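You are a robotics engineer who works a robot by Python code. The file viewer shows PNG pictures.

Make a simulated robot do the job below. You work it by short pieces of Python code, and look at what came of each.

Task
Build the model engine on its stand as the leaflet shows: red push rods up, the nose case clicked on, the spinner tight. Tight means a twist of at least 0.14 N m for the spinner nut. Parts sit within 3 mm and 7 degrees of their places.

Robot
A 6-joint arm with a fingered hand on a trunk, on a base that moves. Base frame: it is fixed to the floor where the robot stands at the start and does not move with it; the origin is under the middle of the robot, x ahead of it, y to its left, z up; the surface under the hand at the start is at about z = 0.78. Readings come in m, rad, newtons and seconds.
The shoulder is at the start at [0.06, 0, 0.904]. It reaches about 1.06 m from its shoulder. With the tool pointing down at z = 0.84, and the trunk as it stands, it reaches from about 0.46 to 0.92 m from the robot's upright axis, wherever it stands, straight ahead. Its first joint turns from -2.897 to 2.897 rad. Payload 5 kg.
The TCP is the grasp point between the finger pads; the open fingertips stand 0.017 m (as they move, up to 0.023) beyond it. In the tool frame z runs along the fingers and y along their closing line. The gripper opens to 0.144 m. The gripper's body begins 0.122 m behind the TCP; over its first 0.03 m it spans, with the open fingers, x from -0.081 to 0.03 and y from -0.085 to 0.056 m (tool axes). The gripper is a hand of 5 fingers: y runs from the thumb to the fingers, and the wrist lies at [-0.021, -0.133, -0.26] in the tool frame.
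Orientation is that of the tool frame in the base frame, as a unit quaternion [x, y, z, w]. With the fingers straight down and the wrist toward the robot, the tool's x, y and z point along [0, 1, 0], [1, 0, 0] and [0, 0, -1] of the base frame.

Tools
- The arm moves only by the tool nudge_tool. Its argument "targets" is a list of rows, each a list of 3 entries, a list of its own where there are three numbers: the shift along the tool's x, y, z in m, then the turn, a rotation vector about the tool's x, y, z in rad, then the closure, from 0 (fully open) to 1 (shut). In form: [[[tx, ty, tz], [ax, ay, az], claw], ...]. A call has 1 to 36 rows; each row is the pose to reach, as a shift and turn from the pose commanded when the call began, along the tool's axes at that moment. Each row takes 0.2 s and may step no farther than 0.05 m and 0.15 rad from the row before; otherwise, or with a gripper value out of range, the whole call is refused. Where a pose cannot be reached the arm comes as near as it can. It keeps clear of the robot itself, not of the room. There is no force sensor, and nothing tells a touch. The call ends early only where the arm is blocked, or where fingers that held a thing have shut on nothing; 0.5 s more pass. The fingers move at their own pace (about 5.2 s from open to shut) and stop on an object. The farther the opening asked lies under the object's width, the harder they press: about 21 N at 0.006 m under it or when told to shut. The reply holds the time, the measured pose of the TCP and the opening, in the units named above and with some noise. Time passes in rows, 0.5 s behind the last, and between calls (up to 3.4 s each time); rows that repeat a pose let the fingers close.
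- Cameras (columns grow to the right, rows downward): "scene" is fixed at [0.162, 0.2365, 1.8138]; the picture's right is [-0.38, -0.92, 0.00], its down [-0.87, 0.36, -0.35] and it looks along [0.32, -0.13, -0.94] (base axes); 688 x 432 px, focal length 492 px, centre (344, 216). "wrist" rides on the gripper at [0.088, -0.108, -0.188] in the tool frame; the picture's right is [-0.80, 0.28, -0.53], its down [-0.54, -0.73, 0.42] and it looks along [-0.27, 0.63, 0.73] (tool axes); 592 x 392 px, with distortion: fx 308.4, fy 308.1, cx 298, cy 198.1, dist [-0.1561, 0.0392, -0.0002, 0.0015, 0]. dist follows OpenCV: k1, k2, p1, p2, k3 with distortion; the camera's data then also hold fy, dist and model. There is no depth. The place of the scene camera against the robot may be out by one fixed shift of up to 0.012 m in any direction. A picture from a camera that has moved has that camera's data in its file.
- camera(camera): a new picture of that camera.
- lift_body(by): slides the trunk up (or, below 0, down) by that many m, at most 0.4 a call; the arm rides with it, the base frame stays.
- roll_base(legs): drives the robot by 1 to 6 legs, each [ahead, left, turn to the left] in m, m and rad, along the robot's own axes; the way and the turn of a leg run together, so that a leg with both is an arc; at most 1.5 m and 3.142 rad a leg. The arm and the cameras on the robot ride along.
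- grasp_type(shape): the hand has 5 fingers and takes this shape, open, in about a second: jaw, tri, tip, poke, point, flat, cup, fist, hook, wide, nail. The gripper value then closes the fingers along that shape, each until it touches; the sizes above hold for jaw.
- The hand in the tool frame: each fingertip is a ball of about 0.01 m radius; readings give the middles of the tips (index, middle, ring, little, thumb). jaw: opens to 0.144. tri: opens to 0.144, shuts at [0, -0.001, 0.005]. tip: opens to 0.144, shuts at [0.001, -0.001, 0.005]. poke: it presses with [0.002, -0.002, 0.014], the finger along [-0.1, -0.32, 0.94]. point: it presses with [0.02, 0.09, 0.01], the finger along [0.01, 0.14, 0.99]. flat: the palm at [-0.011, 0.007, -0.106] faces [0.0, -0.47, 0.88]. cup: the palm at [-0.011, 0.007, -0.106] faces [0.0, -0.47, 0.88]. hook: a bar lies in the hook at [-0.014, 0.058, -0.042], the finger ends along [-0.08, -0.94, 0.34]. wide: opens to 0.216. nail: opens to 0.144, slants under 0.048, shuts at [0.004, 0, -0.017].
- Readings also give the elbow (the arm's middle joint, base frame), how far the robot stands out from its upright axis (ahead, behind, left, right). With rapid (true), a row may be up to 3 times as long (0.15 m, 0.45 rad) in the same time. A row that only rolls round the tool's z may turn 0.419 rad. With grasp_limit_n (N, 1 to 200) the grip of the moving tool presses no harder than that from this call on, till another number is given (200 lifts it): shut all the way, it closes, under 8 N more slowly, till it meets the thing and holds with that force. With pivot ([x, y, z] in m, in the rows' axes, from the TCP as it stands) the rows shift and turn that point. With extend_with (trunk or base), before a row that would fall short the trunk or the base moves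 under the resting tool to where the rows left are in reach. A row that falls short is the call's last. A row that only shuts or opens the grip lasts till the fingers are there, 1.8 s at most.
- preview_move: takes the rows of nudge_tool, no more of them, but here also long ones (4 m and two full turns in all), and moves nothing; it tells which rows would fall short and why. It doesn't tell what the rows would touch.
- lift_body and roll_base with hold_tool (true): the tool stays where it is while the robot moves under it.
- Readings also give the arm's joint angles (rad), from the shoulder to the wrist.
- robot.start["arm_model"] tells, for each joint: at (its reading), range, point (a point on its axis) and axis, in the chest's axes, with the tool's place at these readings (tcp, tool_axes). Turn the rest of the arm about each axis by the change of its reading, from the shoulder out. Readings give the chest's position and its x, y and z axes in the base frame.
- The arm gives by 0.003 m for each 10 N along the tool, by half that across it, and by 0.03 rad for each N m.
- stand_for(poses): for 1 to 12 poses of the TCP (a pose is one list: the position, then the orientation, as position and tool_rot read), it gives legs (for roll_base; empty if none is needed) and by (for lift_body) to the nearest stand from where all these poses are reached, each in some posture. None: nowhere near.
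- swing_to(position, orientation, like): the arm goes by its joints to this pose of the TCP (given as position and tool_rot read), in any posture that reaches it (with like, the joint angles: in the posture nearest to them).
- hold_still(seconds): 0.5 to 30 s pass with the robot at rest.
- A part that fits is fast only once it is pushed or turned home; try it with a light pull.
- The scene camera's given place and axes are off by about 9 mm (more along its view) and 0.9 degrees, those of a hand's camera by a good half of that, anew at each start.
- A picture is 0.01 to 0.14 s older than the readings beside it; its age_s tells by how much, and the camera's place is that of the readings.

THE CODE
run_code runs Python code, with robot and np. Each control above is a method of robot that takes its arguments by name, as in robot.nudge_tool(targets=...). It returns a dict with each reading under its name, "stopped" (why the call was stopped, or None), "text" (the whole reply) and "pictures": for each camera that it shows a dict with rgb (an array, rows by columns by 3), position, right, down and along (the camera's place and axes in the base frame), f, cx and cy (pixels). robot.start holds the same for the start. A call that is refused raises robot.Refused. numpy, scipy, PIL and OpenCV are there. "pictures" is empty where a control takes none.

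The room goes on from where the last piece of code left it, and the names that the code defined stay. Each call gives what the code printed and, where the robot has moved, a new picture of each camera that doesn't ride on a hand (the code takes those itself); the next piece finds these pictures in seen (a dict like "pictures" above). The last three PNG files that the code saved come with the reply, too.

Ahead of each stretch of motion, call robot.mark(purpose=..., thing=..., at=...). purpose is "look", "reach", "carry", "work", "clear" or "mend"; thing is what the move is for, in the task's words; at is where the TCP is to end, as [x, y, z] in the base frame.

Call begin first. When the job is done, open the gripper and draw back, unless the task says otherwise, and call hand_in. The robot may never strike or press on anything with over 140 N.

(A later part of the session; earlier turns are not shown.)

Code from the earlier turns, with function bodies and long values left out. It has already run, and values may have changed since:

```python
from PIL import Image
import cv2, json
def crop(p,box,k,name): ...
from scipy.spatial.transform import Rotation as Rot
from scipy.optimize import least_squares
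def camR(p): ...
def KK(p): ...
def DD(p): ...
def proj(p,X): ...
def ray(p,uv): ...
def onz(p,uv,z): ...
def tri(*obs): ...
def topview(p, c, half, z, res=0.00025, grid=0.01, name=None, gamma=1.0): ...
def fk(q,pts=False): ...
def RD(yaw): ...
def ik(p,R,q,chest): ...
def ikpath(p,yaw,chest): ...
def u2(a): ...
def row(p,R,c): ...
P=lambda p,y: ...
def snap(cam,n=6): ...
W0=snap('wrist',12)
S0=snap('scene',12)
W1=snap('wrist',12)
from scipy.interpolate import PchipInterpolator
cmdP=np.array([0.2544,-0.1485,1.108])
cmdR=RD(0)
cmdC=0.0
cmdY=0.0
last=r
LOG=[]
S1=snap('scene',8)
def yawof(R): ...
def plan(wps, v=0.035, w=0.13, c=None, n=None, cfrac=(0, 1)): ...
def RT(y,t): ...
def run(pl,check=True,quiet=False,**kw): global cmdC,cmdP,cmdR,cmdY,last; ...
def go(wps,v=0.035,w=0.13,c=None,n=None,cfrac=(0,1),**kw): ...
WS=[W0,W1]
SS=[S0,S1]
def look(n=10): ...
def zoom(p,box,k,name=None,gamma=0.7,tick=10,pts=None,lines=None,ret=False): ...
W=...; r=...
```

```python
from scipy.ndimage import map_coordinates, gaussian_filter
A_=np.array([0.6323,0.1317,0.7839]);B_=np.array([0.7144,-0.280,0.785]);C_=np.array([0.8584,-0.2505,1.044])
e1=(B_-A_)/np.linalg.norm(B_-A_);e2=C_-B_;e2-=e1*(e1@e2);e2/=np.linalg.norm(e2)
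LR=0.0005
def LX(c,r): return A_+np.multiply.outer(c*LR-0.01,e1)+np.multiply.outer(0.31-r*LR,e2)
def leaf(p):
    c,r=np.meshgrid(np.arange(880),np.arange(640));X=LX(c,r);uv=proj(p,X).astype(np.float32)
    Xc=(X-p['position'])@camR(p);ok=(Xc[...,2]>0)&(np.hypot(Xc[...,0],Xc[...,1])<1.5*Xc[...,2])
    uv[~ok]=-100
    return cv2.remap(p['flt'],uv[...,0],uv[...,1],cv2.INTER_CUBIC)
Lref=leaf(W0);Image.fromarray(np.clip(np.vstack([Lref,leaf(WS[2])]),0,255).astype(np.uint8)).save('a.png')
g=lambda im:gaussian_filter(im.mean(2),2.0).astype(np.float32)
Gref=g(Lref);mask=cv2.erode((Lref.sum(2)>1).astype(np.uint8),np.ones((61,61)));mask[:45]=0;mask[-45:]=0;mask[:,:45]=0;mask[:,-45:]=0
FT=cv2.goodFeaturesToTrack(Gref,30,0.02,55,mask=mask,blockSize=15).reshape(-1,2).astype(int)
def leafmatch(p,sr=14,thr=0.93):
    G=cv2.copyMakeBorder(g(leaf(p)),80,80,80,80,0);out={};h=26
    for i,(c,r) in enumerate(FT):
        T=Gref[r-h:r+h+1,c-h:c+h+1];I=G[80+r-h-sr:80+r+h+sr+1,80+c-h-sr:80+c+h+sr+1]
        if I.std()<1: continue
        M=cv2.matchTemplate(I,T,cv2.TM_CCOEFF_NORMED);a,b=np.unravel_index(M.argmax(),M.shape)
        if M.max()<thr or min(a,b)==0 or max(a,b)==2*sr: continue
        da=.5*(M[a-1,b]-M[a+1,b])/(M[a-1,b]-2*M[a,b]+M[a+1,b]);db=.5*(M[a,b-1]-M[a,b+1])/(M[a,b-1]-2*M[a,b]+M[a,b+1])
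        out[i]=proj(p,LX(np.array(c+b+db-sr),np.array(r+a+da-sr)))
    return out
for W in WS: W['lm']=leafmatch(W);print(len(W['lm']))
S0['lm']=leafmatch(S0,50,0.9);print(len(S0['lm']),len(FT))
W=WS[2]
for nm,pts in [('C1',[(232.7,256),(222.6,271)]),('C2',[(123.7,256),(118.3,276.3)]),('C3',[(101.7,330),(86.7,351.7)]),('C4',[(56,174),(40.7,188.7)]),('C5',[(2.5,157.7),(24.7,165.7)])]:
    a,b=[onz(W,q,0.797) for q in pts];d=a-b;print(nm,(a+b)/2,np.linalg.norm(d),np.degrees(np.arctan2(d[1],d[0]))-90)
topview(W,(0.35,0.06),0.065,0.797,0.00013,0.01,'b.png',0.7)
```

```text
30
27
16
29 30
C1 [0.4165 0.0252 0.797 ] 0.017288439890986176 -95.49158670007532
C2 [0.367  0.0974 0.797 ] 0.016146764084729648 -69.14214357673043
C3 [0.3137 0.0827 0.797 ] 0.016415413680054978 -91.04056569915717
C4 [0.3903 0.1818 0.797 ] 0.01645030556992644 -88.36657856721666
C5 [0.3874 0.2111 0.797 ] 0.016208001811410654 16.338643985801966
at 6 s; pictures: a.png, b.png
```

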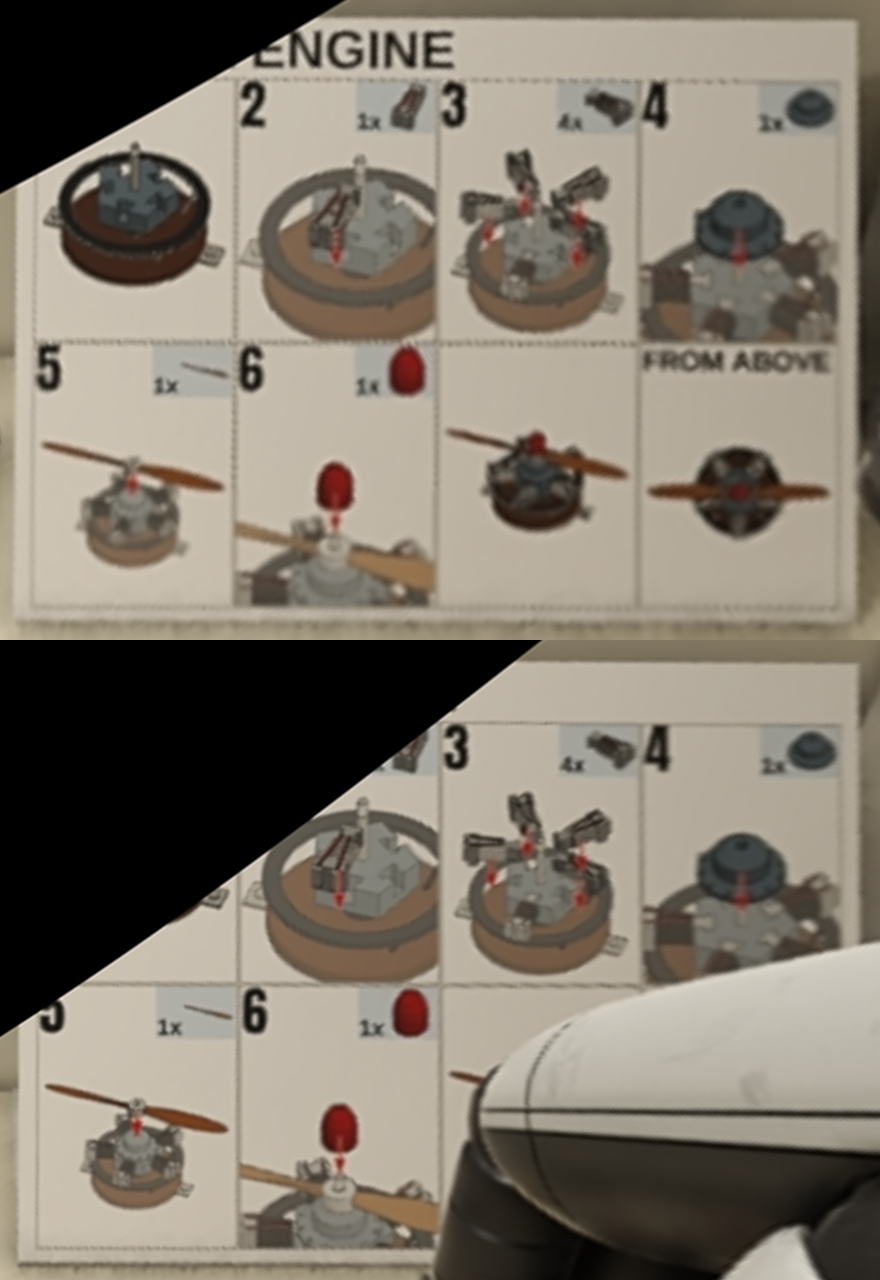

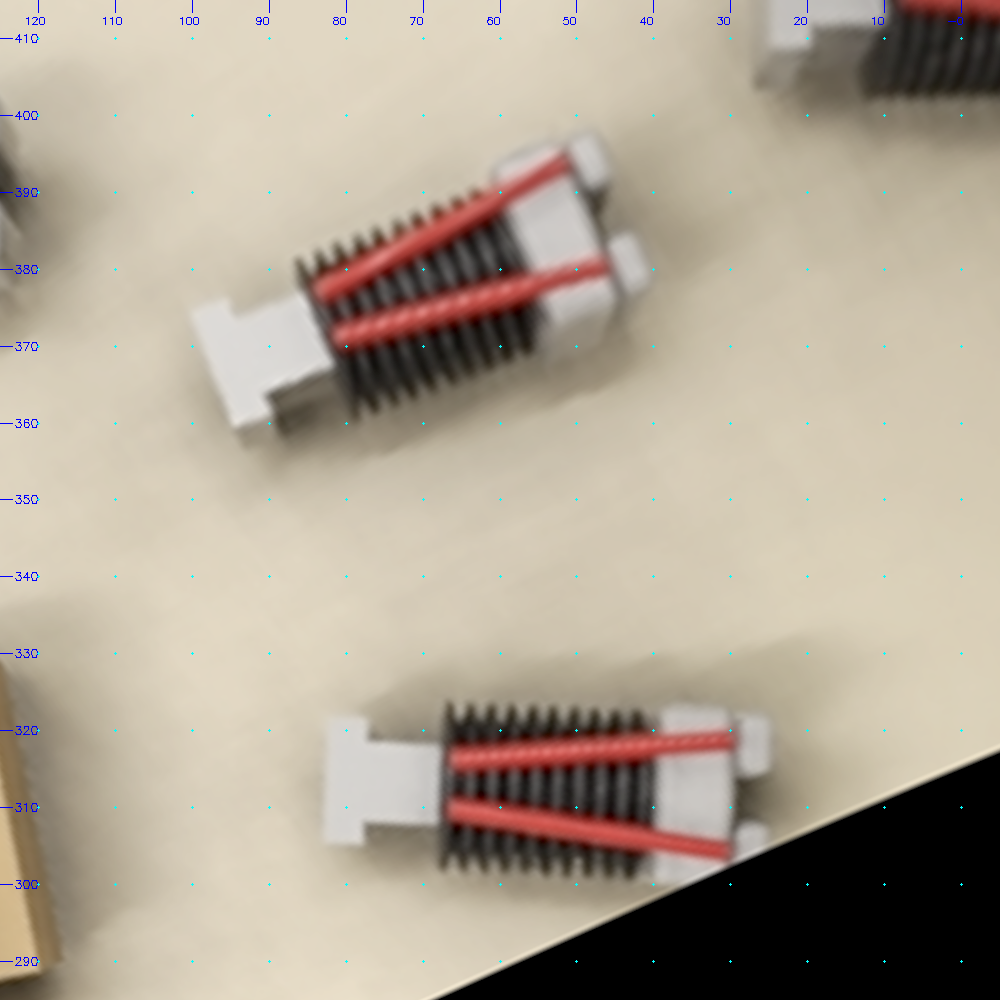

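```python
CAMP=np.array([0.088,-0.108,-0.188]);CAMR=Rot.from_rotvec([-0.6117,0.8001,2.4834]).as_matrix()
G={};PRI={}
def setp(k,v,sd=None):
    G[k]=np.array(v,float)
    if sd is not None: PRI[k]=(G[k].copy(),np.array(sd,float)*np.ones(len(G[k])))
setp('mount',np.zeros(6),[.003]*3+[.006]*3);setp('scene',np.zeros(6),[.01]*3+[.012]*3)
setp('eng',[0.465,-0.1605,0.84,np.radians(-168)]);setp('engd',[.0345,.0055,.0085,.0255,.0195,.019,.0705,.0575],.003)
setp('cz',[0.79,0.0],[.02,.05]);setp('cd',[.008,.005,.005,.007,.0032,.007,.012,.012,.043],.002)
for k,v in [('C1',[.4165,.0252,-90]),('C2',[.367,.0974,-69]),('C3',[.3137,.0827,-91]),('C4',[.3903,.1818,-88]),('C5',[.3874,.2111,16.3])]: setp(k,[v[0],v[1],np.radians(v[2])])
for i,(c,r) in enumerate(FT): setp('L%d'%i,LX(np.array(c),np.array(r)),0.05)
def toolpose(i):
    W=WS[i]
    if 'T0' not in W:
        R=camR(W)@CAMR.T;W['T0']=(W['position']-R@CAMP,R);setp('v%d'%i,np.zeros(6),[.0006]*3+[.002]*3)
    p,R=W['T0'];d=G['v%d'%i];dR=Rot.from_rotvec(d[3:]).as_matrix()
    return W['position']+d[:3]+dR@(p-W['position']),dR@R
def mk(W,p,R):
    q=dict(W);q['position']=p;q['right'],q['down'],q['along']=R.T;return q
def cam(i):
    if isinstance(i,str):
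        S=SS[int(i[1:])];d=G['scene'];return mk(S,S0['position']+d[:3],Rot.from_rotvec(d[3:]).as_matrix()@camR(S0))
    p,R=toolpose(i);m=G['mount']
    return mk(WS[i],p+R@(CAMP+m[:3]),R@Rot.from_rotvec(m[3:]).as_matrix()@CAMR)
def seg(a,b,n,kind,m=0.15):
    a=np.array(a,float);b=np.array(b,float);t=np.linspace(m,1-m,n) if n>1 else np.array([.5])
    return np.c_[a+np.outer(t,b-a),np.tile((b-a)/np.linalg.norm(b-a),(n,1)),np.full(n,kind)]
def xf(F,p,R): return np.c_[F[:,:3]@R.T+p,F[:,3:6]@R.T,F[:,6]]
def Rz(a): c,s=np.cos(a),np.sin(a);return np.array([[c,-s,0],[s,c,0],[0,0,1.]])
def circ(r,z,n,kind):
    a=np.arange(n)*2*np.pi/n;return np.c_[r*np.cos(a),r*np.sin(a),np.full(n,z),-np.sin(a),np.cos(a),0*a,np.full(n,kind)]
# kinds: 1 = brighter on the left of the direction (seen from above), -1 darker, 0 any, 2 = red rod
def m_eng():
    a,n,t,r1,r0,dz,Ro,Ri=G['engd'];h=a*np.tan(np.pi/5);e=G['eng']
    F=np.vstack([seg([a,-h,0],[a,-n,0],6,1),seg([a,-n,0],[r1,-n,0],2,1,.3),seg([r1,-t,0],[r0,-t,0],1,1),seg([r0,-t,0],[r0,t,0],5,1,.2),seg([r0,t,0],[r1,t,0],1,1),seg([r1,n,0],[a,n,0],2,1,.3),seg([a,n,0],[a,h,0],6,1)])
    return np.vstack([xf(F,e[:3],Rz(e[3]+k*2*np.pi/5)) for k in range(5)])
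def cylF():
    t,n,l,w,v0,v1,w0,w1,hu=G['cd']
    return np.vstack([seg([0,t,w],[0,-t,w],5,0),seg([0,-t,w],[l,-t,w],2,0,.35),seg([l,-n,w],[.015,-n,w],3,0,.3),seg([.015,n,w],[l,n,w],3,0,.3),seg([l,t,w],[0,t,w],2,0,.35),seg([l,-t,w],[l,-n,w],1,0),seg([l,n,w],[l,t,w],1,0),
      seg([.0165,v0,w0],[.052,v1,w1],10,2,.1),seg([.0165,-v0,w0],[.052,-v1,w1],10,2,.1)])
def cylpose(k):
    c=G[k];return np.array([c[0],c[1],G['cz'][0]]),Rz(c[2])@Rot.from_rotvec([0,G['cz'][1],0]).as_matrix()
MOD={'eng':lambda v:m_eng()}
for k in ['C1','C2','C3','C4','C5']: MOD[k]=(lambda v,k=k:xf(cylF(),*cylpose(k)))
def measure(v,name,sr=2.5,thr=6,keep=None):
    c=cam(v);F=MOD[name](v);uv=proj(c,F[:,:3]);t=proj(c,F[:,:3]+1e-4*F[:,3:6])-uv;t/=np.linalg.norm(t,axis=1)[:,None]
    nrm=np.c_[t[:,1],-t[:,0]];s=np.arange(-sr-2,sr+2.01,.1);H,Wd=c['flt'].shape[:2];out=[]
    for j in range(len(F)):
        if not(3<uv[j,0]<Wd-4 and 3<uv[j,1]<H-4): continue
        if keep is not None and not keep(j,uv[j]): continue
        P=uv[j]+s[None,:,None]*nrm[j]+np.array([-.7,0,.7])[:,None,None]*t[j]
        pr=cv2.remap(c['flt'],P[...,0].astype(np.float32),P[...,1].astype(np.float32),cv2.INTER_CUBIC).mean(0)
        pr=gaussian_filter(pr,(4,0));k=F[j,6]
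        if k==2: sc=gaussian_filter(pr[:,0]-.5*(pr[:,1]+pr[:,2]),4);th=35
        else:
            d=np.gradient(pr,axis=0)*10;th=thr
            sc=np.linalg.norm(d,axis=1)/1.73 if k==0 else (d[:,2]*k if abs(k)==1 else (d[:,0]-d[:,1]))
        b=20+np.argmax(sc[20:-20])
        if sc[b]<th or sc[b]<sc[b-1] or sc[b]<sc[b+1]: continue
        off=s[b]+.1*.5*(sc[b-1]-sc[b+1])/(sc[b-1]-2*sc[b]+sc[b+1]-1e-9)
        out.append(np.r_[j,uv[j]+off*nrm[j],nrm[j]])
    return np.array(out).reshape(-1,5)
OBS={};PTS={}
def res_obs(key):
    v,name=key;c=cam(v)
    if name=='pts':
        ks=list(PTS[v]);X=np.array([G[k] if k in G else PF[k](v) for k in ks]);return ((proj(c,X)-np.array([PTS[v][k][:2] for k in ks]))/np.array([[PTS[v][k][2]] for k in ks])).ravel()
    o=OBS[key];X=MOD[name](v)[o[:,0].astype(int),:3]
    return ((proj(c,X)-o[:,1:3])*o[:,3:5]).sum(1)/0.3
PF={}
def solve(keys,obs,it=6,verbose=True):
    sz=[len(G[k]) for k in keys];off=np.r_[0,np.cumsum(sz)]
    def dep(k,o):
        if k[0]=='v' and k[1:].isdigit(): return o[0]==int(k[1:])
        if k[0]=='L': return o[1]=='pts' and k in PTS[o[0]]
        if k=='scene': return isinstance(o[0],str)
        if k[0]=='C': return o[1]==k
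        return True
    for _ in range(it):
        H=np.zeros((off[-1],)*2);b=np.zeros(off[-1])
        for o in obs:
            r=res_obs(o)
            if len(r)==0: continue
            J=np.zeros((len(r),off[-1]))
            for i,k in enumerate(keys):
                if not dep(k,o): continue
                for j in range(sz[i]):
                    G[k][j]+=1e-6;J[:,off[i]+j]=(res_obs(o)-r)/1e-6;G[k][j]-=1e-6
            w=1/(1+(r/1.3)**2);H+=J.T@(J*w[:,None]);b+=J.T@(w*r)
        for i,k in enumerate(keys):
            sl=slice(off[i],off[i+1])
            if k in PRI: m,sd=PRI[k];H[sl,sl]+=np.diag(1/sd**2);b[sl]+=(G[k]-m)/sd**2
            else: H[sl,sl]+=np.eye(sz[i])*10
        dx=-np.linalg.solve(H,b)
        for i,k in enumerate(keys): G[k]+=dx[off[i]:off[i+1]]
    sd=np.sqrt(np.diag(np.linalg.inv(H)))
    if verbose:
        print([(o,len(res_obs(o)),round(float(np.median(np.abs(res_obs(o))))*.3,2)) for o in obs if len(res_obs(o))])
        for i,k in enumerate(keys):
            if k[0]!='L': print(k,np.round(G[k]*1e3,2),'+-',np.round(sd[off[i]:off[i+1]]*1e3,2))
for i in range(3): toolpose(i);PTS[i]={'L%d'%k:np.r_[u,0.3] for k,u in WS[i]['lm'].items()}
PTS['s0']={'L%d'%k:np.r_[u,0.3] for k,u in S0['lm'].items()}
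setp('Lhub',[0.61,-0.06,.79],.05);PTS['s0']['Lhub']=np.r_[387.8,148.2,.5];PTS[0]['Lhub']=np.r_[177.3,178.8,.5]
setp('Lshaft',[0.465,-0.16,.9],.05);PTS['s0']['Lshaft']=np.r_[467.9,164.7,.5];PTS[0]['Lshaft']=np.r_[208.6,260.7,.5];PTS[1]['Lshaft']=np.r_[272.3,192.6,.5]
setp('Lsp',[0.4668,0.0559,0.7957],.05);PTS['s0']['Lsp']=np.r_[369.5,219.3,.5];PTS[0]['Lsp']=np.r_[69.3,203.8,.5];PTS[1]['Lsp']=np.r_[149.5,151.5,.5];PTS[2]['Lsp']=np.r_[223.7,205.5,.7]
LK=lambda:[k for k in G if k[0]=='L']
ob=[(v,'pts') for v in PTS]
solve(['mount','scene','v0','v1','v2']+LK(),ob);print(G['Lshaft'],G['Lsp'],G['Lhub'])
print(tri((cam(0),(197.4,271.4)),(cam(1),(258.4,205.6))))
```

```text
[((0, 'pts'), 66, 0.02), ((1, 'pts'), 58, 0.02), ((2, 'pts'), 34, 0.02), (('s0', 'pts'), 64, 0.02)]
mount [-0.94  0.7   0.18  1.56 -3.18 -1.79] +- [2.74 2.74 2.74 3.64 3.45 4.2 ]
scene [-5.17 11.18  2.13  2.38  8.1  -7.33] +- [5.27 4.85 4.32 4.19 5.21 4.99]
v0 [-0.01 -0.   -0.11 -0.44  0.37  0.43] +- [0.54 0.56 0.54 1.39 1.54 1.44]
v1 [-0.07 -0.1  -0.06 -0.87  0.65 -0.19] +- [0.54 0.56 0.56 1.38 1.4  1.36]
v2 [ 0.1   0.08  0.15  0.99 -0.81 -0.04] +- [0.57 0.57 0.58 1.55 1.79 1.57]
[ 0.4655 -0.1625  0.8972] [0.4672 0.0539 0.7935] [ 0.6094 -0.0564  0.7955]
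(array([ 0.4618, -0.1622,  0.8483]), [array([-0.2, -0.2]), array([0.2, 0.2])])
at 6 s; pictures: none, as the robot has not moved
```

```python
G['eng'][:3]=[0.4622,-0.1622,0.847]
CK=['C1','C2','C3','C4','C5']
for sr in [2.5,1.5,1.0]:
    for v in [0,1,'s0']: OBS[(v,'eng')]=measure(v,'eng',min(sr,1.5))
    for v in [0,1,2]:
        for k in CK: OBS[(v,k)]=measure(v,k,sr if v==2 else min(sr,1.5))
    solve(['mount','scene','v0','v1','v2','eng','engd','cz','cd']+CK+LK(),[(v,'pts') for v in PTS]+list(OBS),it=3,verbose=sr==1)
def tips(i):
    p,R=toolpose(i);return np.array(WS[i]['r']['fingertips'])[[0,4]]@R.T+p
print(proj(cam(2),tips(2)),proj(cam(1),tips(1)))
zoom(cam(2),(100,200,350,392),4,'a.png',pts=np.vstack([MOD[k](2)[:,:3] for k in CK]+[tips(2)]))
zoom(cam(0),(140,225,245,330),9,'b.png',pts=m_eng()[:,:3])
Image.fromarray(np.hstack([zoom(cam(1),(295,170,345,220),8,pts=tips(1),ret=True),zoom(cam('s1'),(515,160,565,210),8,pts=tips(1),ret=True),zoom(cam('s1'),(570,245,620,295),8,pts=tips(1),ret=True)])).save('c.png')
```

```text
[((0, 'pts'), 66, 0.02), ((1, 'pts'), 58, 0.02), ((2, 'pts'), 34, 0.02), (('s0', 'pts'), 64, 0.02), ((0, 'eng'), 111, 0.05), ((1, 'eng'), 93, 0.09), (('s0', 'eng'), 111, 0.07), ((0, 'C1'), 37, 0.07), ((0, 'C2'), 20, 0.05), ((0, 'C3'), 1, 0.04), ((1, 'C1'), 28, 0.07), ((1, 'C2'), 36, 0.08), ((1, 'C3'), 36, 0.04), ((1, 'C4'), 36, 0.1), ((1, 'C5'), 34, 0.07), ((2, 'C1'), 35, 0.06), ((2, 'C2'), 37, 0.05), ((2, 'C3'), 37, 0.04), ((2, 'C4'), 37, 0.04), ((2, 'C5'), 37, 0.05)]
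mount [-0.96  0.75  0.18  1.76 -4.81 -1.46] +- [2.73 2.73 2.71 2.49 2.44 3.58]
scene [-6.28 11.66  1.23  0.96  7.1  -7.08] +- [4.67 4.09 3.65 3.13 3.87 3.91]
v0 [-0.03  0.13 -0.17 -0.56  0.07  0.56] +- [0.49 0.51 0.48 1.34 1.4  1.24]
v1 [-0.1  -0.18  0.05 -0.65  0.61 -0.03] +- [0.48 0.53 0.5  1.29 1.28 1.18]
v2 [ 0.16  0.02  0.12  0.7  -0.46 -0.37] +- [0.54 0.54 0.56 1.36 1.43 1.23]
eng [  463.59  -163.04   845.54 -2937.98] +- [3.07 2.94 2.93 4.01]
engd [34.25  5.03  8.11 25.5  20.91 19.   70.5  57.5 ] +- [0.1  0.08 0.11 3.   0.09 3.   3.   3.  ]
cz [793.54  -3.02] +- [ 3.14 19.09]
cd [ 8.07  5.14  5.21  6.89  3.06  7.14 11.74 12.4  43.  ] +- [0.05 0.04 0.08 1.21 0.05 0.05 1.17 1.27 2.  ]
C1 [  416.08    23.74 -1558.89] +- [2.94 2.91 5.82]
C2 [  366.64    95.26 -1201.61] +- [2.9  2.9  5.22]
C3 [  314.14    80.65 -1613.18] +- [2.88 2.89 4.15]
C4 [  389.46   178.65 -1547.6 ] +- [2.93 2.94 5.57]
C5 [386.41 207.13 295.04] +- [2.94 2.97 5.88]
[[304.5906 226.4822]
 [276.7748 308.5354]] [[315.9941 192.6813]
 [255.4542 377.1673]]
at 6 s; pictures: a.png, b.png, c.png
```

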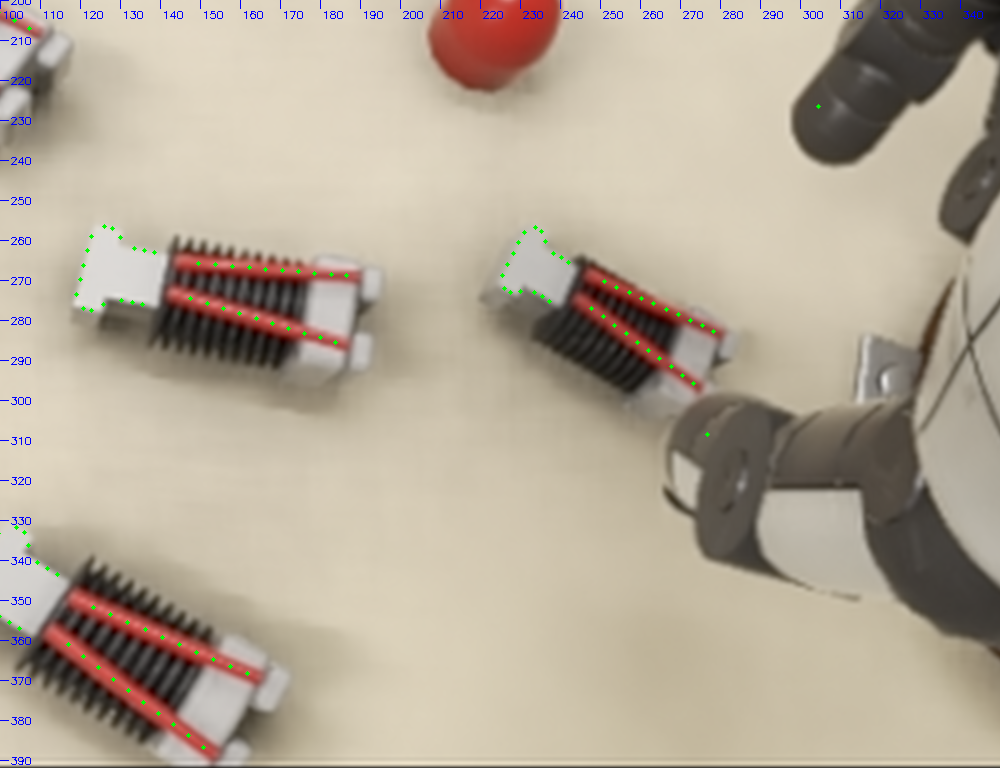

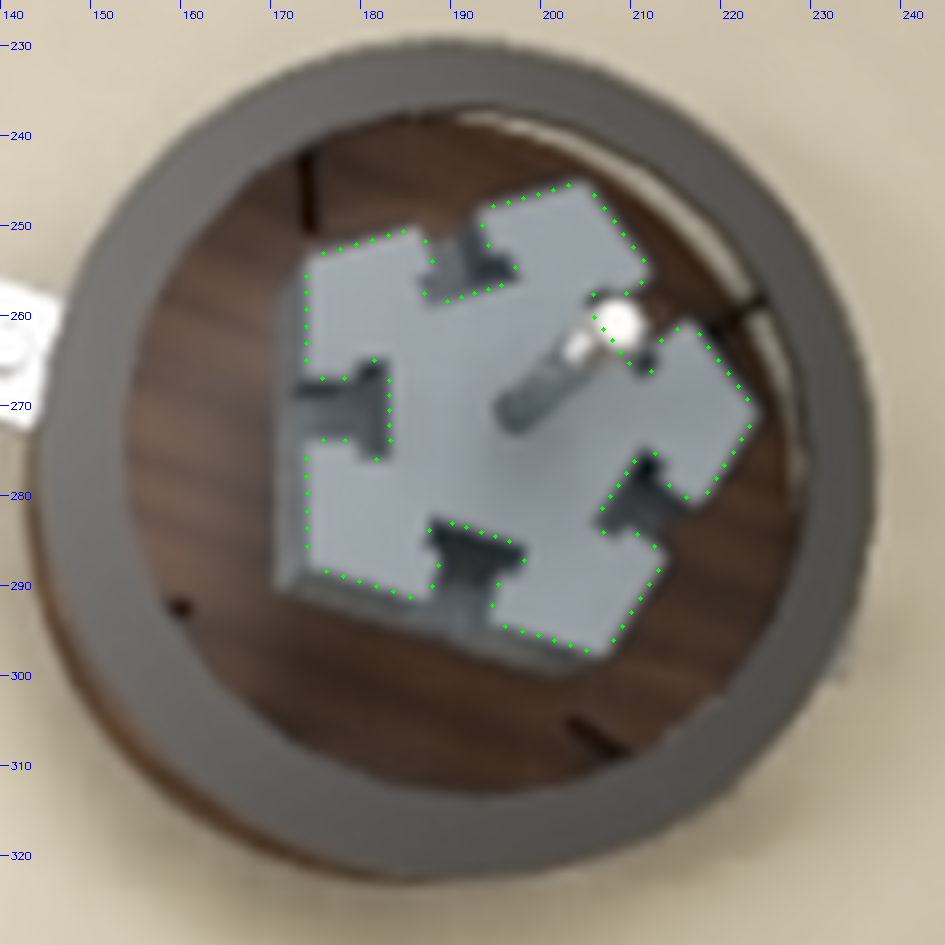

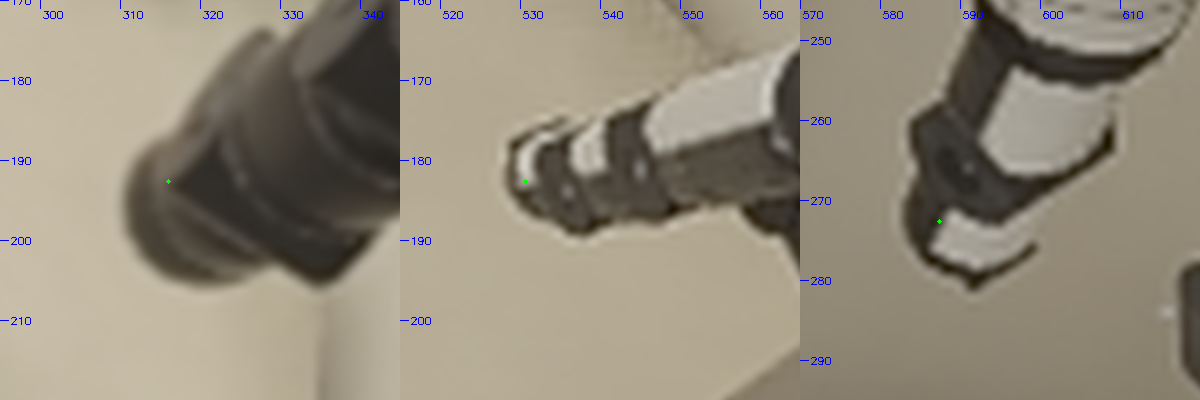

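```python
vi=lambda v:int(v[1:]) if isinstance(v,str) else v
PF['idx']=lambda v:tips(vi(v))[0];PF['thb']=lambda v:tips(vi(v))[1]
def fitcirc(p,c,r,a0,a1,sr=2.5):
    for _ in range(3):
        P=[]
        for a in np.radians(np.linspace(a0,a1,25)):
            s=np.arange(r-sr,r+sr,.05);d=np.array([np.cos(a),np.sin(a)]);Q=(np.array(c)+s[:,None]*d)[None].astype(np.float32)
            pr=gaussian_filter(cv2.remap(p['flt'],Q[...,0],Q[...,1],cv2.INTER_CUBIC)[0],(6,0));P.append(Q[0,np.argmax(np.linalg.norm(np.gradient(pr,axis=0),axis=1))])
        P=np.array(P,float);z=least_squares(lambda x:np.linalg.norm(P-x[:2],axis=1)-x[2],np.r_[c,r],loss='cauchy',f_scale=.2);c,r=z.x[:2],z.x[2]
    return c,r,np.median(abs(z.fun))
f2=fitcirc(WS[2],(309.3,230),11,50,215);f1=fitcirc(W1,(320.7,195.7),10,80,230);f0=fitcirc(W0,(317,186.5),10,80,230);t2=fitcirc(WS[2],(280.7,313),14.5,180,290)
print(f2,f1,f0,t2,fitcirc(S1,(534.5,182.7),6.5,110,230),fitcirc(S1,(590,272),7,110,210))
PTS[2]['idx']=np.r_[f2[0],.6];PTS[1]['idx']=np.r_[f1[0],.6];PTS[0]['idx']=np.r_[f0[0],.6];PTS[2]['thb']=np.r_[t2[0],2]
PTS['s1']={'idx':np.r_[534.5,182.3,1],'thb':np.r_[590,271.7,1]}
G['engd'][3]=.0262
solve(['mount','scene','v0','v1','v2','eng','cz','cd']+CK+LK(),[(v,'pts') for v in PTS]+list(OBS),it=8)
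print(proj(cam(2),tips(2)),proj(cam(1),tips(1)),proj(cam('s1'),tips(1)))
setp('ring',[.019,.0705,.0575],.004)
MOD['ring']=lambda v:xf(np.vstack([circ(G['ring'][1],-G['ring'][0],60,0),circ(G['ring'][2],-G['ring'][0],60,0)]),G['eng'][:3],np.eye(3))
def ringkeep(v):
    F=MOD['ring'](v);d=F[:,:2]-G['eng'][:2];w=F[:,:2]-cam(v)['position'][:2];far=(d*w).sum(1)>0
    return lambda j,uv: far[j] if j<60 else not far[j]
for _ in range(2):
    for v in [0,1,'s0']: OBS[(v,'ring')]=measure(v,'ring',1.5,keep=ringkeep(v))
    solve(['ring'],[o for o in OBS if o[1]=='ring'],it=3)
def cylwire(p,R,wb=-.007):
    T=np.array([[0,8],[0,-8],[5,-8],[5,-5],[15,-5],[15,5],[5,5],[5,8],[0,8]])*1e-3;w=G['cd'][3]
    L=[np.c_[T,np.full(9,w)],np.c_[T,np.full(9,wb)]];a=np.linspace(0,2*np.pi,40)
    L+=[np.c_[np.full(40,u),.011*np.cos(a),.011*np.sin(a)] for u in (.0155,.041)]
    return [l@R.T+p for l in L]
zoom(cam(2),(0,95,130,245),7,'a.png',lines=cylwire(*cylpose('C5'))+cylwire(*cylpose('C4')))
zoom(cam(2),(110,235,300,320),6,'b.png',lines=cylwire(*cylpose('C1'))+cylwire(*cylpose('C2')))
```

```text
(array([308.9522, 230.1293]), np.float64(11.334477773066062), np.float64(0.09435561255144265)) (array([320.7458, 195.4898]), np.float64(10.42000932361787), np.float64(0.054641671074971754)) (array([316.0502, 186.121 ]), np.float64(10.197040584284187), np.float64(0.15473129106311134)) (array([281.7757, 313.132 ]), np.float64(15.093236584700994), np.float64(0.13019082550016314)) (array([533.7685, 182.4096]), np.float64(5.1969731751005295), np.float64(0.10257275273087352)) (array([588.0557, 271.8556]), np.float64(5.428922036136645), np.float64(0.10772180539937981))
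[((0, 'pts'), 68, 0.03), ((1, 'pts'), 60, 0.02), ((2, 'pts'), 38, 0.02), (('s0', 'pts'), 64, 0.03), (('s1', 'pts'), 4, 0.16), ((0, 'eng'), 111, 0.05), ((1, 'eng'), 93, 0.09), (('s0', 'eng'), 111, 0.07), ((0, 'C1'), 37, 0.07), ((0, 'C2'), 20, 0.05), ((0, 'C3'), 1, 0.06), ((1, 'C1'), 28, 0.08), ((1, 'C2'), 36, 0.08), ((1, 'C3'), 36, 0.04), ((1, 'C4'), 36, 0.1), ((1, 'C5'), 34, 0.06), ((2, 'C1'), 35, 0.06), ((2, 'C2'), 37, 0.05), ((2, 'C3'), 37, 0.04), ((2, 'C4'), 37, 0.04), ((2, 'C5'), 37, 0.05)]
mount [ 2.92  2.1   1.55  1.9  -4.2  -2.49] +- [0.86 1.14 1.33 2.38 2.38 3.13]
scene [-5.45 15.09  0.2   1.56  7.08 -5.99] +- [3.54 3.07 2.69 2.88 3.5  3.35]
v0 [-0.03  0.14 -0.19 -0.64  0.06  0.45] +- [0.47 0.51 0.45 1.32 1.36 1.22]
v1 [-0.13 -0.26  0.07 -0.86  0.64 -0.14] +- [0.42 0.51 0.48 1.25 1.26 1.17]
v2 [ 0.13  0.1   0.13  0.66 -0.48 -0.39] +- [0.51 0.52 0.49 1.35 1.41 1.22]
eng [  464.94  -158.78   844.09 -2937.12] +- [1.17 0.86 1.4  3.62]
cz [792.17  -2.27] +- [ 1.93 19.08]
cd [ 8.07  5.14  5.21  6.88  3.06  7.14 11.73 12.4  43.  ] +- [0.05 0.04 0.08 1.21 0.05 0.05 1.17 1.27 2.  ]
C1 [  417.26    28.01 -1557.9 ] +- [1.21 0.93 5.56]
C2 [  367.76    99.48 -1200.61] +- [1.25 0.96 4.92]
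C3 [  315.27    84.81 -1612.17] +- [1.22 1.01 3.79]
C4 [  390.51   182.91 -1546.55] +- [1.39 1.04 5.29]
C5 [387.44 211.4  296.2 ] +- [1.46 1.09 5.61]
[[309.0469 229.8105]
 [281.9318 312.6753]] [[320.1173 195.6437]
 [261.1606 381.9104]] [[533.6796 182.0305]
 [590.541  272.2414]]
[((0, 'ring'), 54, 0.08), ((1, 'ring'), 53, 0.12), (('s0', 'ring'), 56, 0.06)]
ring [20.37 72.6  59.22] +- [0.25 0.11 0.09]
[((0, 'ring'), 62, 0.08), ((1, 'ring'), 54, 0.14), (('s0', 'ring'), 57, 0.06)]
ring [20.48 72.67 59.25] +- [0.24 0.1  0.09]
at 6 s; pictures: a.png, b.png
```

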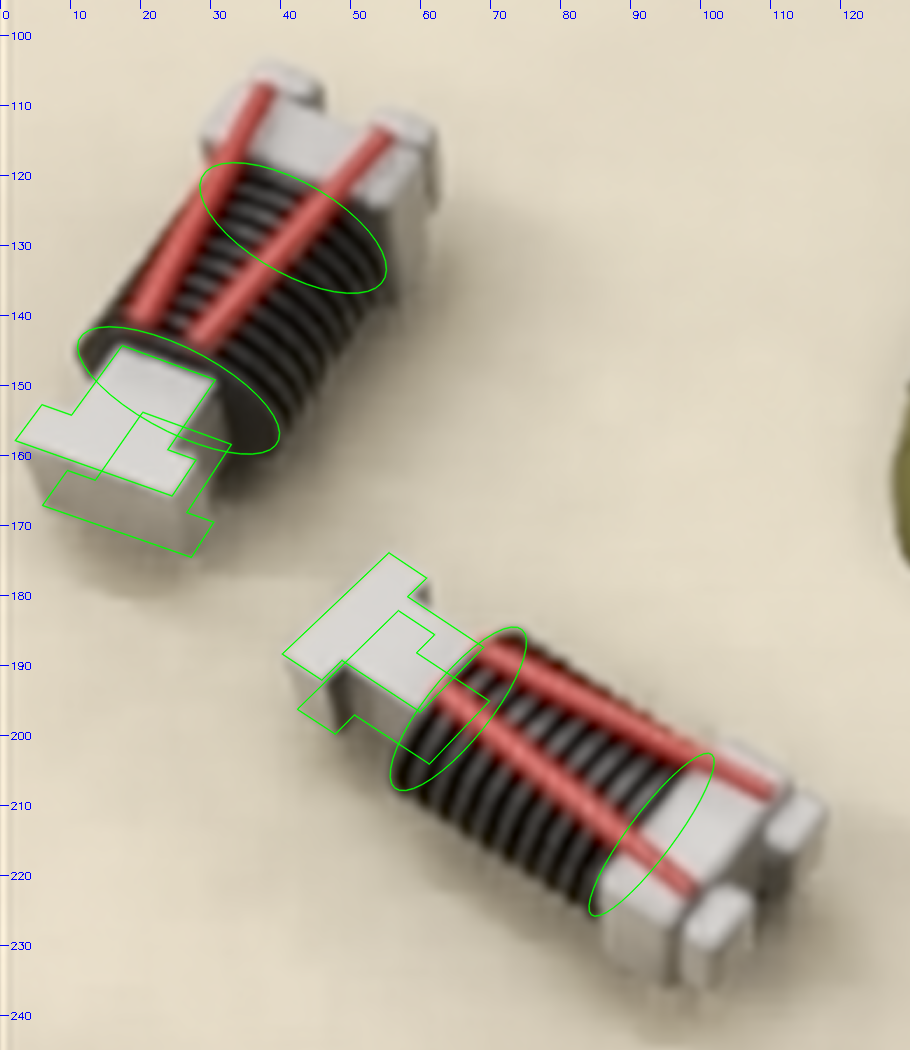

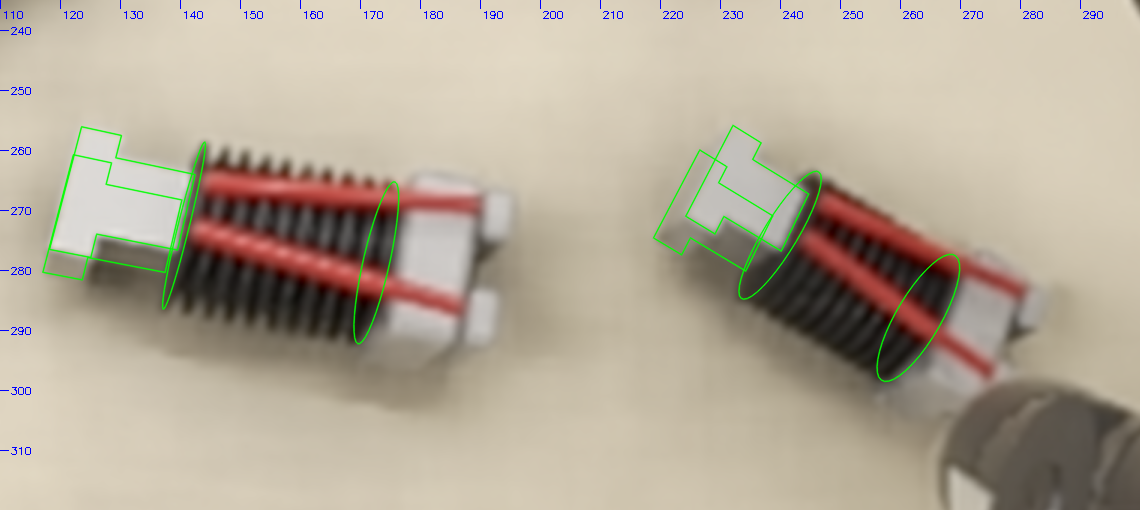

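```python
def terr(i):
    p,R=toolpose(i);r=WS[i]['r'];p0,R0=WS[i]['T0']
    print('view',i,'fit-cmd mm',np.round((p-r['cmdP'])*1e3,2),'mrad',np.round(1e3*Rot.from_matrix(R@r['cmdR'].T).as_rotvec(),1),'| camread-cmd',np.round((p0-r['cmdP'])*1e3,2),np.round(1e3*Rot.from_matrix(R0@r['cmdR'].T).as_rotvec(),1),'| tcpread-cmd',np.round((np.array(r['position'])-r['cmdP'])*1e3,2))
terr(2)
def grasp_pt(k,u=0.029):
    p,R=cylpose(k);q=p+R[:,0]*u;q[2]=G['cz'][0]+0.0062;return q,np.degrees(G[k][2])+90
p,y=grasp_pt('C1');print(p,y)
robot.mark(purpose='reach',thing='first cylinder',at=list(map(float,p)))
go([(p,y)],c=0.76,v=0.015)
W,S=look();terr(3)
zoom(cam(3),(200,180,360,340),6,'a.png',lines=cylwire(*cylpose('C1')),pts=tips(3))
```

```text
view 2 fit-cmd mm [-0.57 -0.65 -1.39] mrad [-2.1 -1.9  2.8] | camread-cmd [-0.76 -0.83 -1.51] [-2.7 -1.4  3.2] | tcpread-cmd [ 0.5 -1.   0.2]
[ 0.4176 -0.001   0.7984] 0.7386441333891156
t 7.6 pos [0.4175, -0.0023, 0.7973] err mm [-0.1 -1.3 -1.1] rot err mrad [-1.4  4.2 -4.4] w 0.0378 tips [0.0009, 0.0266, 0.005] [0.0015, -0.0262, 0.003]
view 3
view 3 fit-cmd mm [-0.46 -1.78  0.02] mrad [-2.3  2.9 -1.3] | camread-cmd [-0.46 -1.78  0.02] [-2.3  2.9 -1.3] | tcpread-cmd [-0.13 -1.31 -1.07]
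at 8 s; pictures: scene, a.png
```

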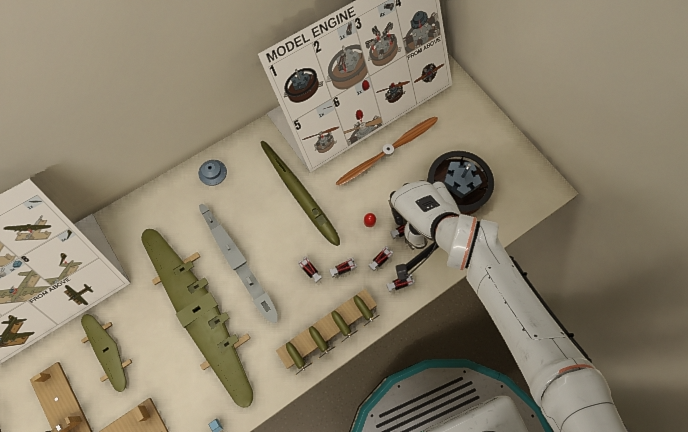

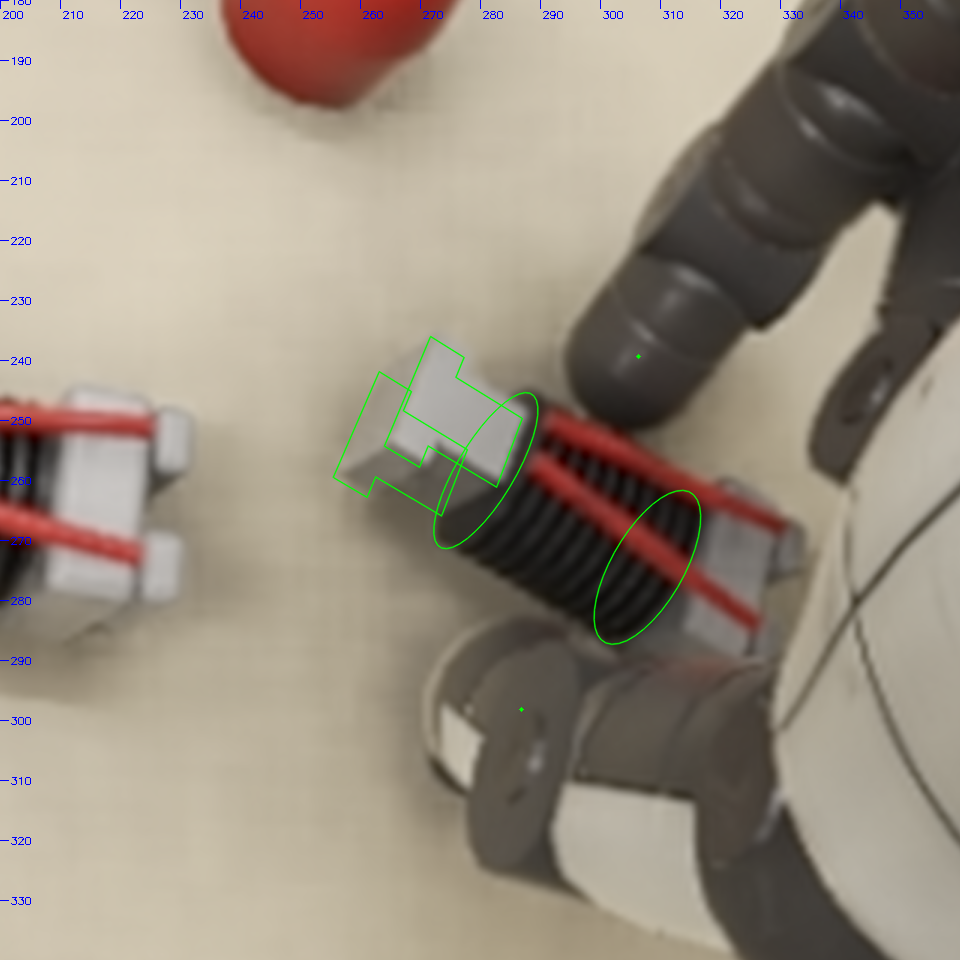

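```python
def addview(i,objs,leafl=True,srs=(3,1.2),keep={},verbose=True):
    toolpose(i);ob=[]
    if leafl:
        lm=leafmatch(cam(i))
        if lm: PTS[i]={'L%d'%k:np.r_[u,0.3] for k,u in lm.items()};ob=[(i,'pts')];solve(['v%d'%i],ob,3,False)
    for sr in srs:
        for k in objs: OBS[(i,k)]=measure(i,k,sr,keep=ringkeep(i) if k=='ring' else keep.get(k))
        solve(['v%d'%i],ob+[(i,k) for k in objs],3,verbose and sr==srs[-1])
def used(): return sorted({o[0] for o in OBS if not isinstance(o[0],str)}|{v for v in PTS if not isinstance(v,str)})
def ba(extra=[],it=3):
    solve(['mount','scene','eng','engd','ring','cz','cd']+['v%d'%i for i in used()]+CK+extra+LK(),[(v,'pts') for v in PTS]+list(OBS),it=it)
addview(3,CK);PTS.setdefault(3,{})['idx']=np.r_[fitcirc(WS[3],(306,239.5),11.5,110,220)[0],.6];ba();terr(2);terr(3)
p=cmdP+[0,0.0007,.0015]
run([(p,cmdY,np.zeros(3),.80),(p,cmdY,np.zeros(3),.93)])
W,S=look()
zoom(cam(4),(200,180,360,340),6,'a.png',lines=cylwire(*cylpose('C1')),pts=tips(4))
```

```text
[((3, 'pts'), 26, 0.07), ((3, 'C1'), 35, 0.09), ((3, 'C2'), 37, 0.07), ((3, 'C3'), 32, 0.08), ((3, 'C4'), 36, 0.06), ((3, 'C5'), 27, 0.12)]
v3 [-0.71  0.12 -0.99  0.55 -0.83  0.28] +- [0.08 0.12 0.1  0.51 0.48 0.23]
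[((0, 'pts'), 68, 0.02), ((1, 'pts'), 60, 0.02), ((2, 'pts'), 38, 0.02), (('s0', 'pts'), 64, 0.03), (('s1', 'pts'), 4, 0.19), ((3, 'pts'), 28, 0.02), ((0, 'eng'), 111, 0.05), ((1, 'eng'), 93, 0.09), (('s0', 'eng'), 111, 0.07), ((0, 'C1'), 37, 0.08), ((0, 'C2'), 20, 0.04), ((0, 'C3'), 1, 0.03), ((1, 'C1'), 28, 0.08), ((1, 'C2'), 36, 0.07), ((1, 'C3'), 36, 0.05), ((1, 'C4'), 36, 0.1), ((1, 'C5'), 34, 0.07), ((2, 'C1'), 35, 0.07), ((2, 'C2'), 37, 0.06), ((2, 'C3'), 37, 0.05), ((2, 'C4'), 37, 0.05), ((2, 'C5'), 37, 0.05), ((0, 'ring'), 62, 0.08), ((1, 'ring'), 54, 0.11), (('s0', 'ring'), 57, 0.07), ((3, 'C1'), 35, 0.07), ((3, 'C2'), 37, 0.07), ((3, 'C3'), 32, 0.09), ((3, 'C4'), 36, 0.06), ((3, 'C5'), 27, 0.09)]
mount [ 2.67  1.98  2.2  -0.2  -3.52 -3.35] +- [0.78 1.04 1.27 1.91 1.73 2.88]
scene [-6.75 14.27 -0.28  2.13  5.38 -5.07] +- [2.87 2.5  2.32 2.17 2.62 3.  ]
eng [  465.5   -158.55   844.41 -2936.72] +- [1.16 0.81 1.47 3.33]
engd [34.21  5.03  8.1  25.49 20.89 19.   70.5  57.5 ] +- [0.08 0.08 0.11 3.   0.08 3.   3.   3.  ]
ring [20.33 72.59 59.19] +- [0.29 0.18 0.15]
cz [792.33  -5.12] +- [ 1.9  13.57]
cd [ 8.09  5.13  5.25  7.02  3.07  7.12 11.82 12.18 43.  ] +- [0.04 0.03 0.06 1.18 0.03 0.03 1.16 1.21 2.  ]
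v0 [-0.25 -0.04 -0.29 -0.42 -0.31  0.51] +- [0.45 0.48 0.46 1.22 1.26 1.08]
v1 [-0.03 -0.2   0.03 -1.28  0.86 -0.31] +- [0.45 0.5  0.47 1.14 1.16 1.04]
v2 [ 0.46  0.09  0.66  0.49 -0.18 -0.38] +- [0.39 0.39 0.39 1.18 1.18 1.05]
v3 [-0.24  0.12 -0.39  0.43 -0.37  0.33] +- [0.41 0.42 0.44 1.14 1.21 1.05]
C1 [  417.88    27.98 -1557.09] +- [1.09 0.77 4.68]
C2 [  368.3     99.43 -1199.15] +- [1.1  0.79 3.9 ]
C3 [  315.94    84.67 -1612.7 ] +- [1.07 0.84 3.18]
C4 [  391.01   182.74 -1545.4 ] +- [1.22 0.85 4.24]
C5 [387.94 211.26 298.7 ] +- [1.27 0.89 4.58]
view 2 fit-cmd mm [-0.3  -0.69 -0.88] mrad [-2.2 -1.6  2.8] | camread-cmd [-0.76 -0.83 -1.51] [-2.7 -1.4  3.2] | tcpread-cmd [ 0.5 -1.   0.2]
view 3 fit-cmd mm [-0.6  -1.54 -0.37] mrad [-1.9  2.5 -0.9] | camread-cmd [-0.46 -1.78  0.02] [-2.3  2.9 -1.3] | tcpread-cmd [-0.13 -1.31 -1.07]
t 8.9 pos [0.4167, -0.0015, 0.799] err mm [-0.9 -1.2 -0.9] rot err mrad [-1.4  4.2 -4.4] w 0.0185 tips [0.0004, 0.0177, 0.0049] [0.0001, -0.0186, 0.0039]
view 4
at 9 s; pictures: scene, a.png
```

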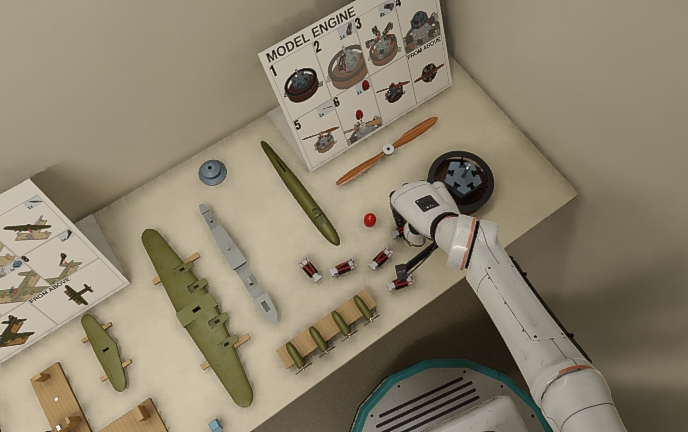

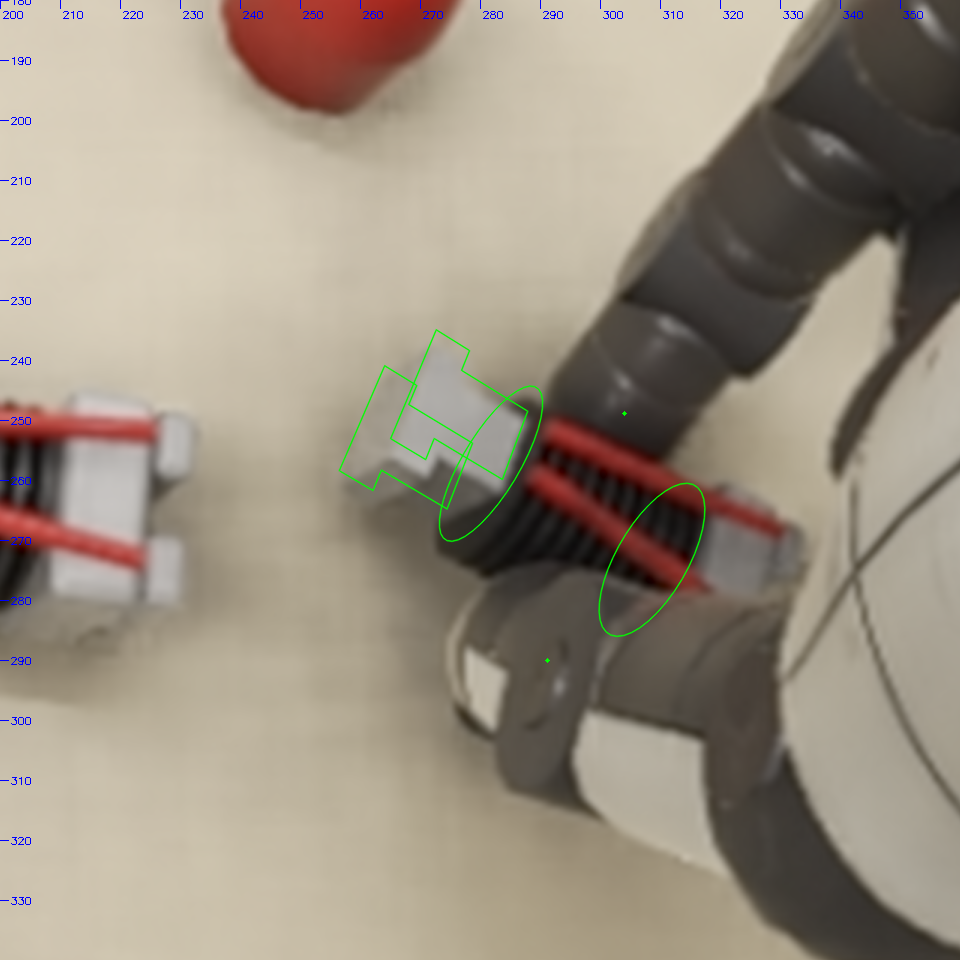

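```python
addview(4,CK[1:])
HR0=np.diag([-1.,1,-1])
def hand_rel(): return G['H'][:3].copy(),Rot.from_rotvec(G['H'][3:]).as_matrix()@HR0
def heldpose(v):
    p,R=toolpose(vi(v));a,B=hand_rel();return p+R@a,R@B
MOD['held']=lambda v:xf(cylF(),*heldpose(v))
heldkeep=lambda j,uv: uv[1]<274 or uv[0]<272
def init_held(v,k):
    p,R=toolpose(v);a,B=cylpose(k)
    setp('H',np.r_[R.T@(a-p),Rot.from_matrix(R.T@B@HR0.T).as_rotvec()],[.002,.002,.0002,.05,.01,.05])
    fit_held(v)
def fit_held(v,srs=(2.5,1.2,1.0)):
    for sr in srs:
        OBS[(v,'held')]=measure(v,'held',sr,keep=heldkeep,thr=4);solve(['H'],[(v,'held')],3,sr==srs[-1])
    OBS.pop((v,'held'))
init_held(4,'C1');H4=G['H'].copy()
def slotpose(k,h):
    # h: height of the foot's underside over the crankcase top
    e=G['eng'];R=Rz(e[3]+k*2*np.pi/5);return e[:3]+R@[0.021,0,h+.007],R
def tool_for(k,h,yawhint):
    q,Rq=slotpose(k,h);a,B=hand_rel();R=Rq@B.T;p=q-R@a
    y=yawof(R);y+=360*np.round((yawhint-y)/360);return p,y,Rot.from_matrix(RD(y).T@R).as_rotvec()
p,y,t=tool_for(0,0.008,-78);print(p,y,t)
robot.mark(purpose='carry',thing='first cylinder',at=list(map(float,tool_for(0,-.014,-78)[0])))
go([(cmdP+[0,0,.03],cmdY),([0.415,-0.05,0.885],-22),([0.413,-0.15,0.89],-68),(p,y)],v=0.025,w=0.11)
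W,S=look();zoom(cam(5),(170,140,390,360),5,'a.png',lines=cylwire(*heldpose(5)),pts=m_eng()[:,:3]);crop(W,(0,0,592,392),2,'c.png')
```

```text
[((4, 'pts'), 28, 0.03), ((4, 'C2'), 37, 0.07), ((4, 'C3'), 32, 0.07), ((4, 'C4'), 36, 0.05), ((4, 'C5'), 28, 0.09)]
v4 [ 0.36  0.34 -0.2   0.25 -1.61  0.83] +- [0.09 0.13 0.13 0.59 0.56 0.23]
[((4, 'held'), 30, 0.05)]
H [ 29.62   0.4    7.03  -9.83  -3.08 -25.7 ] +- [ 0.14  0.21  0.2  15.78  9.69  6.43]
[ 0.4157 -0.1678  0.8664] -79.73339413995049 [0.0099 0.003  0.    ]
t 13.6 pos [0.4155, -0.1677, 0.8672] err mm [-0.2  0.1  0.8] rot err mrad [-4.  -0.4  3. ] w 0.0184 tips [0.0004, 0.0177, 0.0049] [-0.0006, -0.0178, 0.0029]
view 5
at 14 s; pictures: scene, a.png, c.png
```

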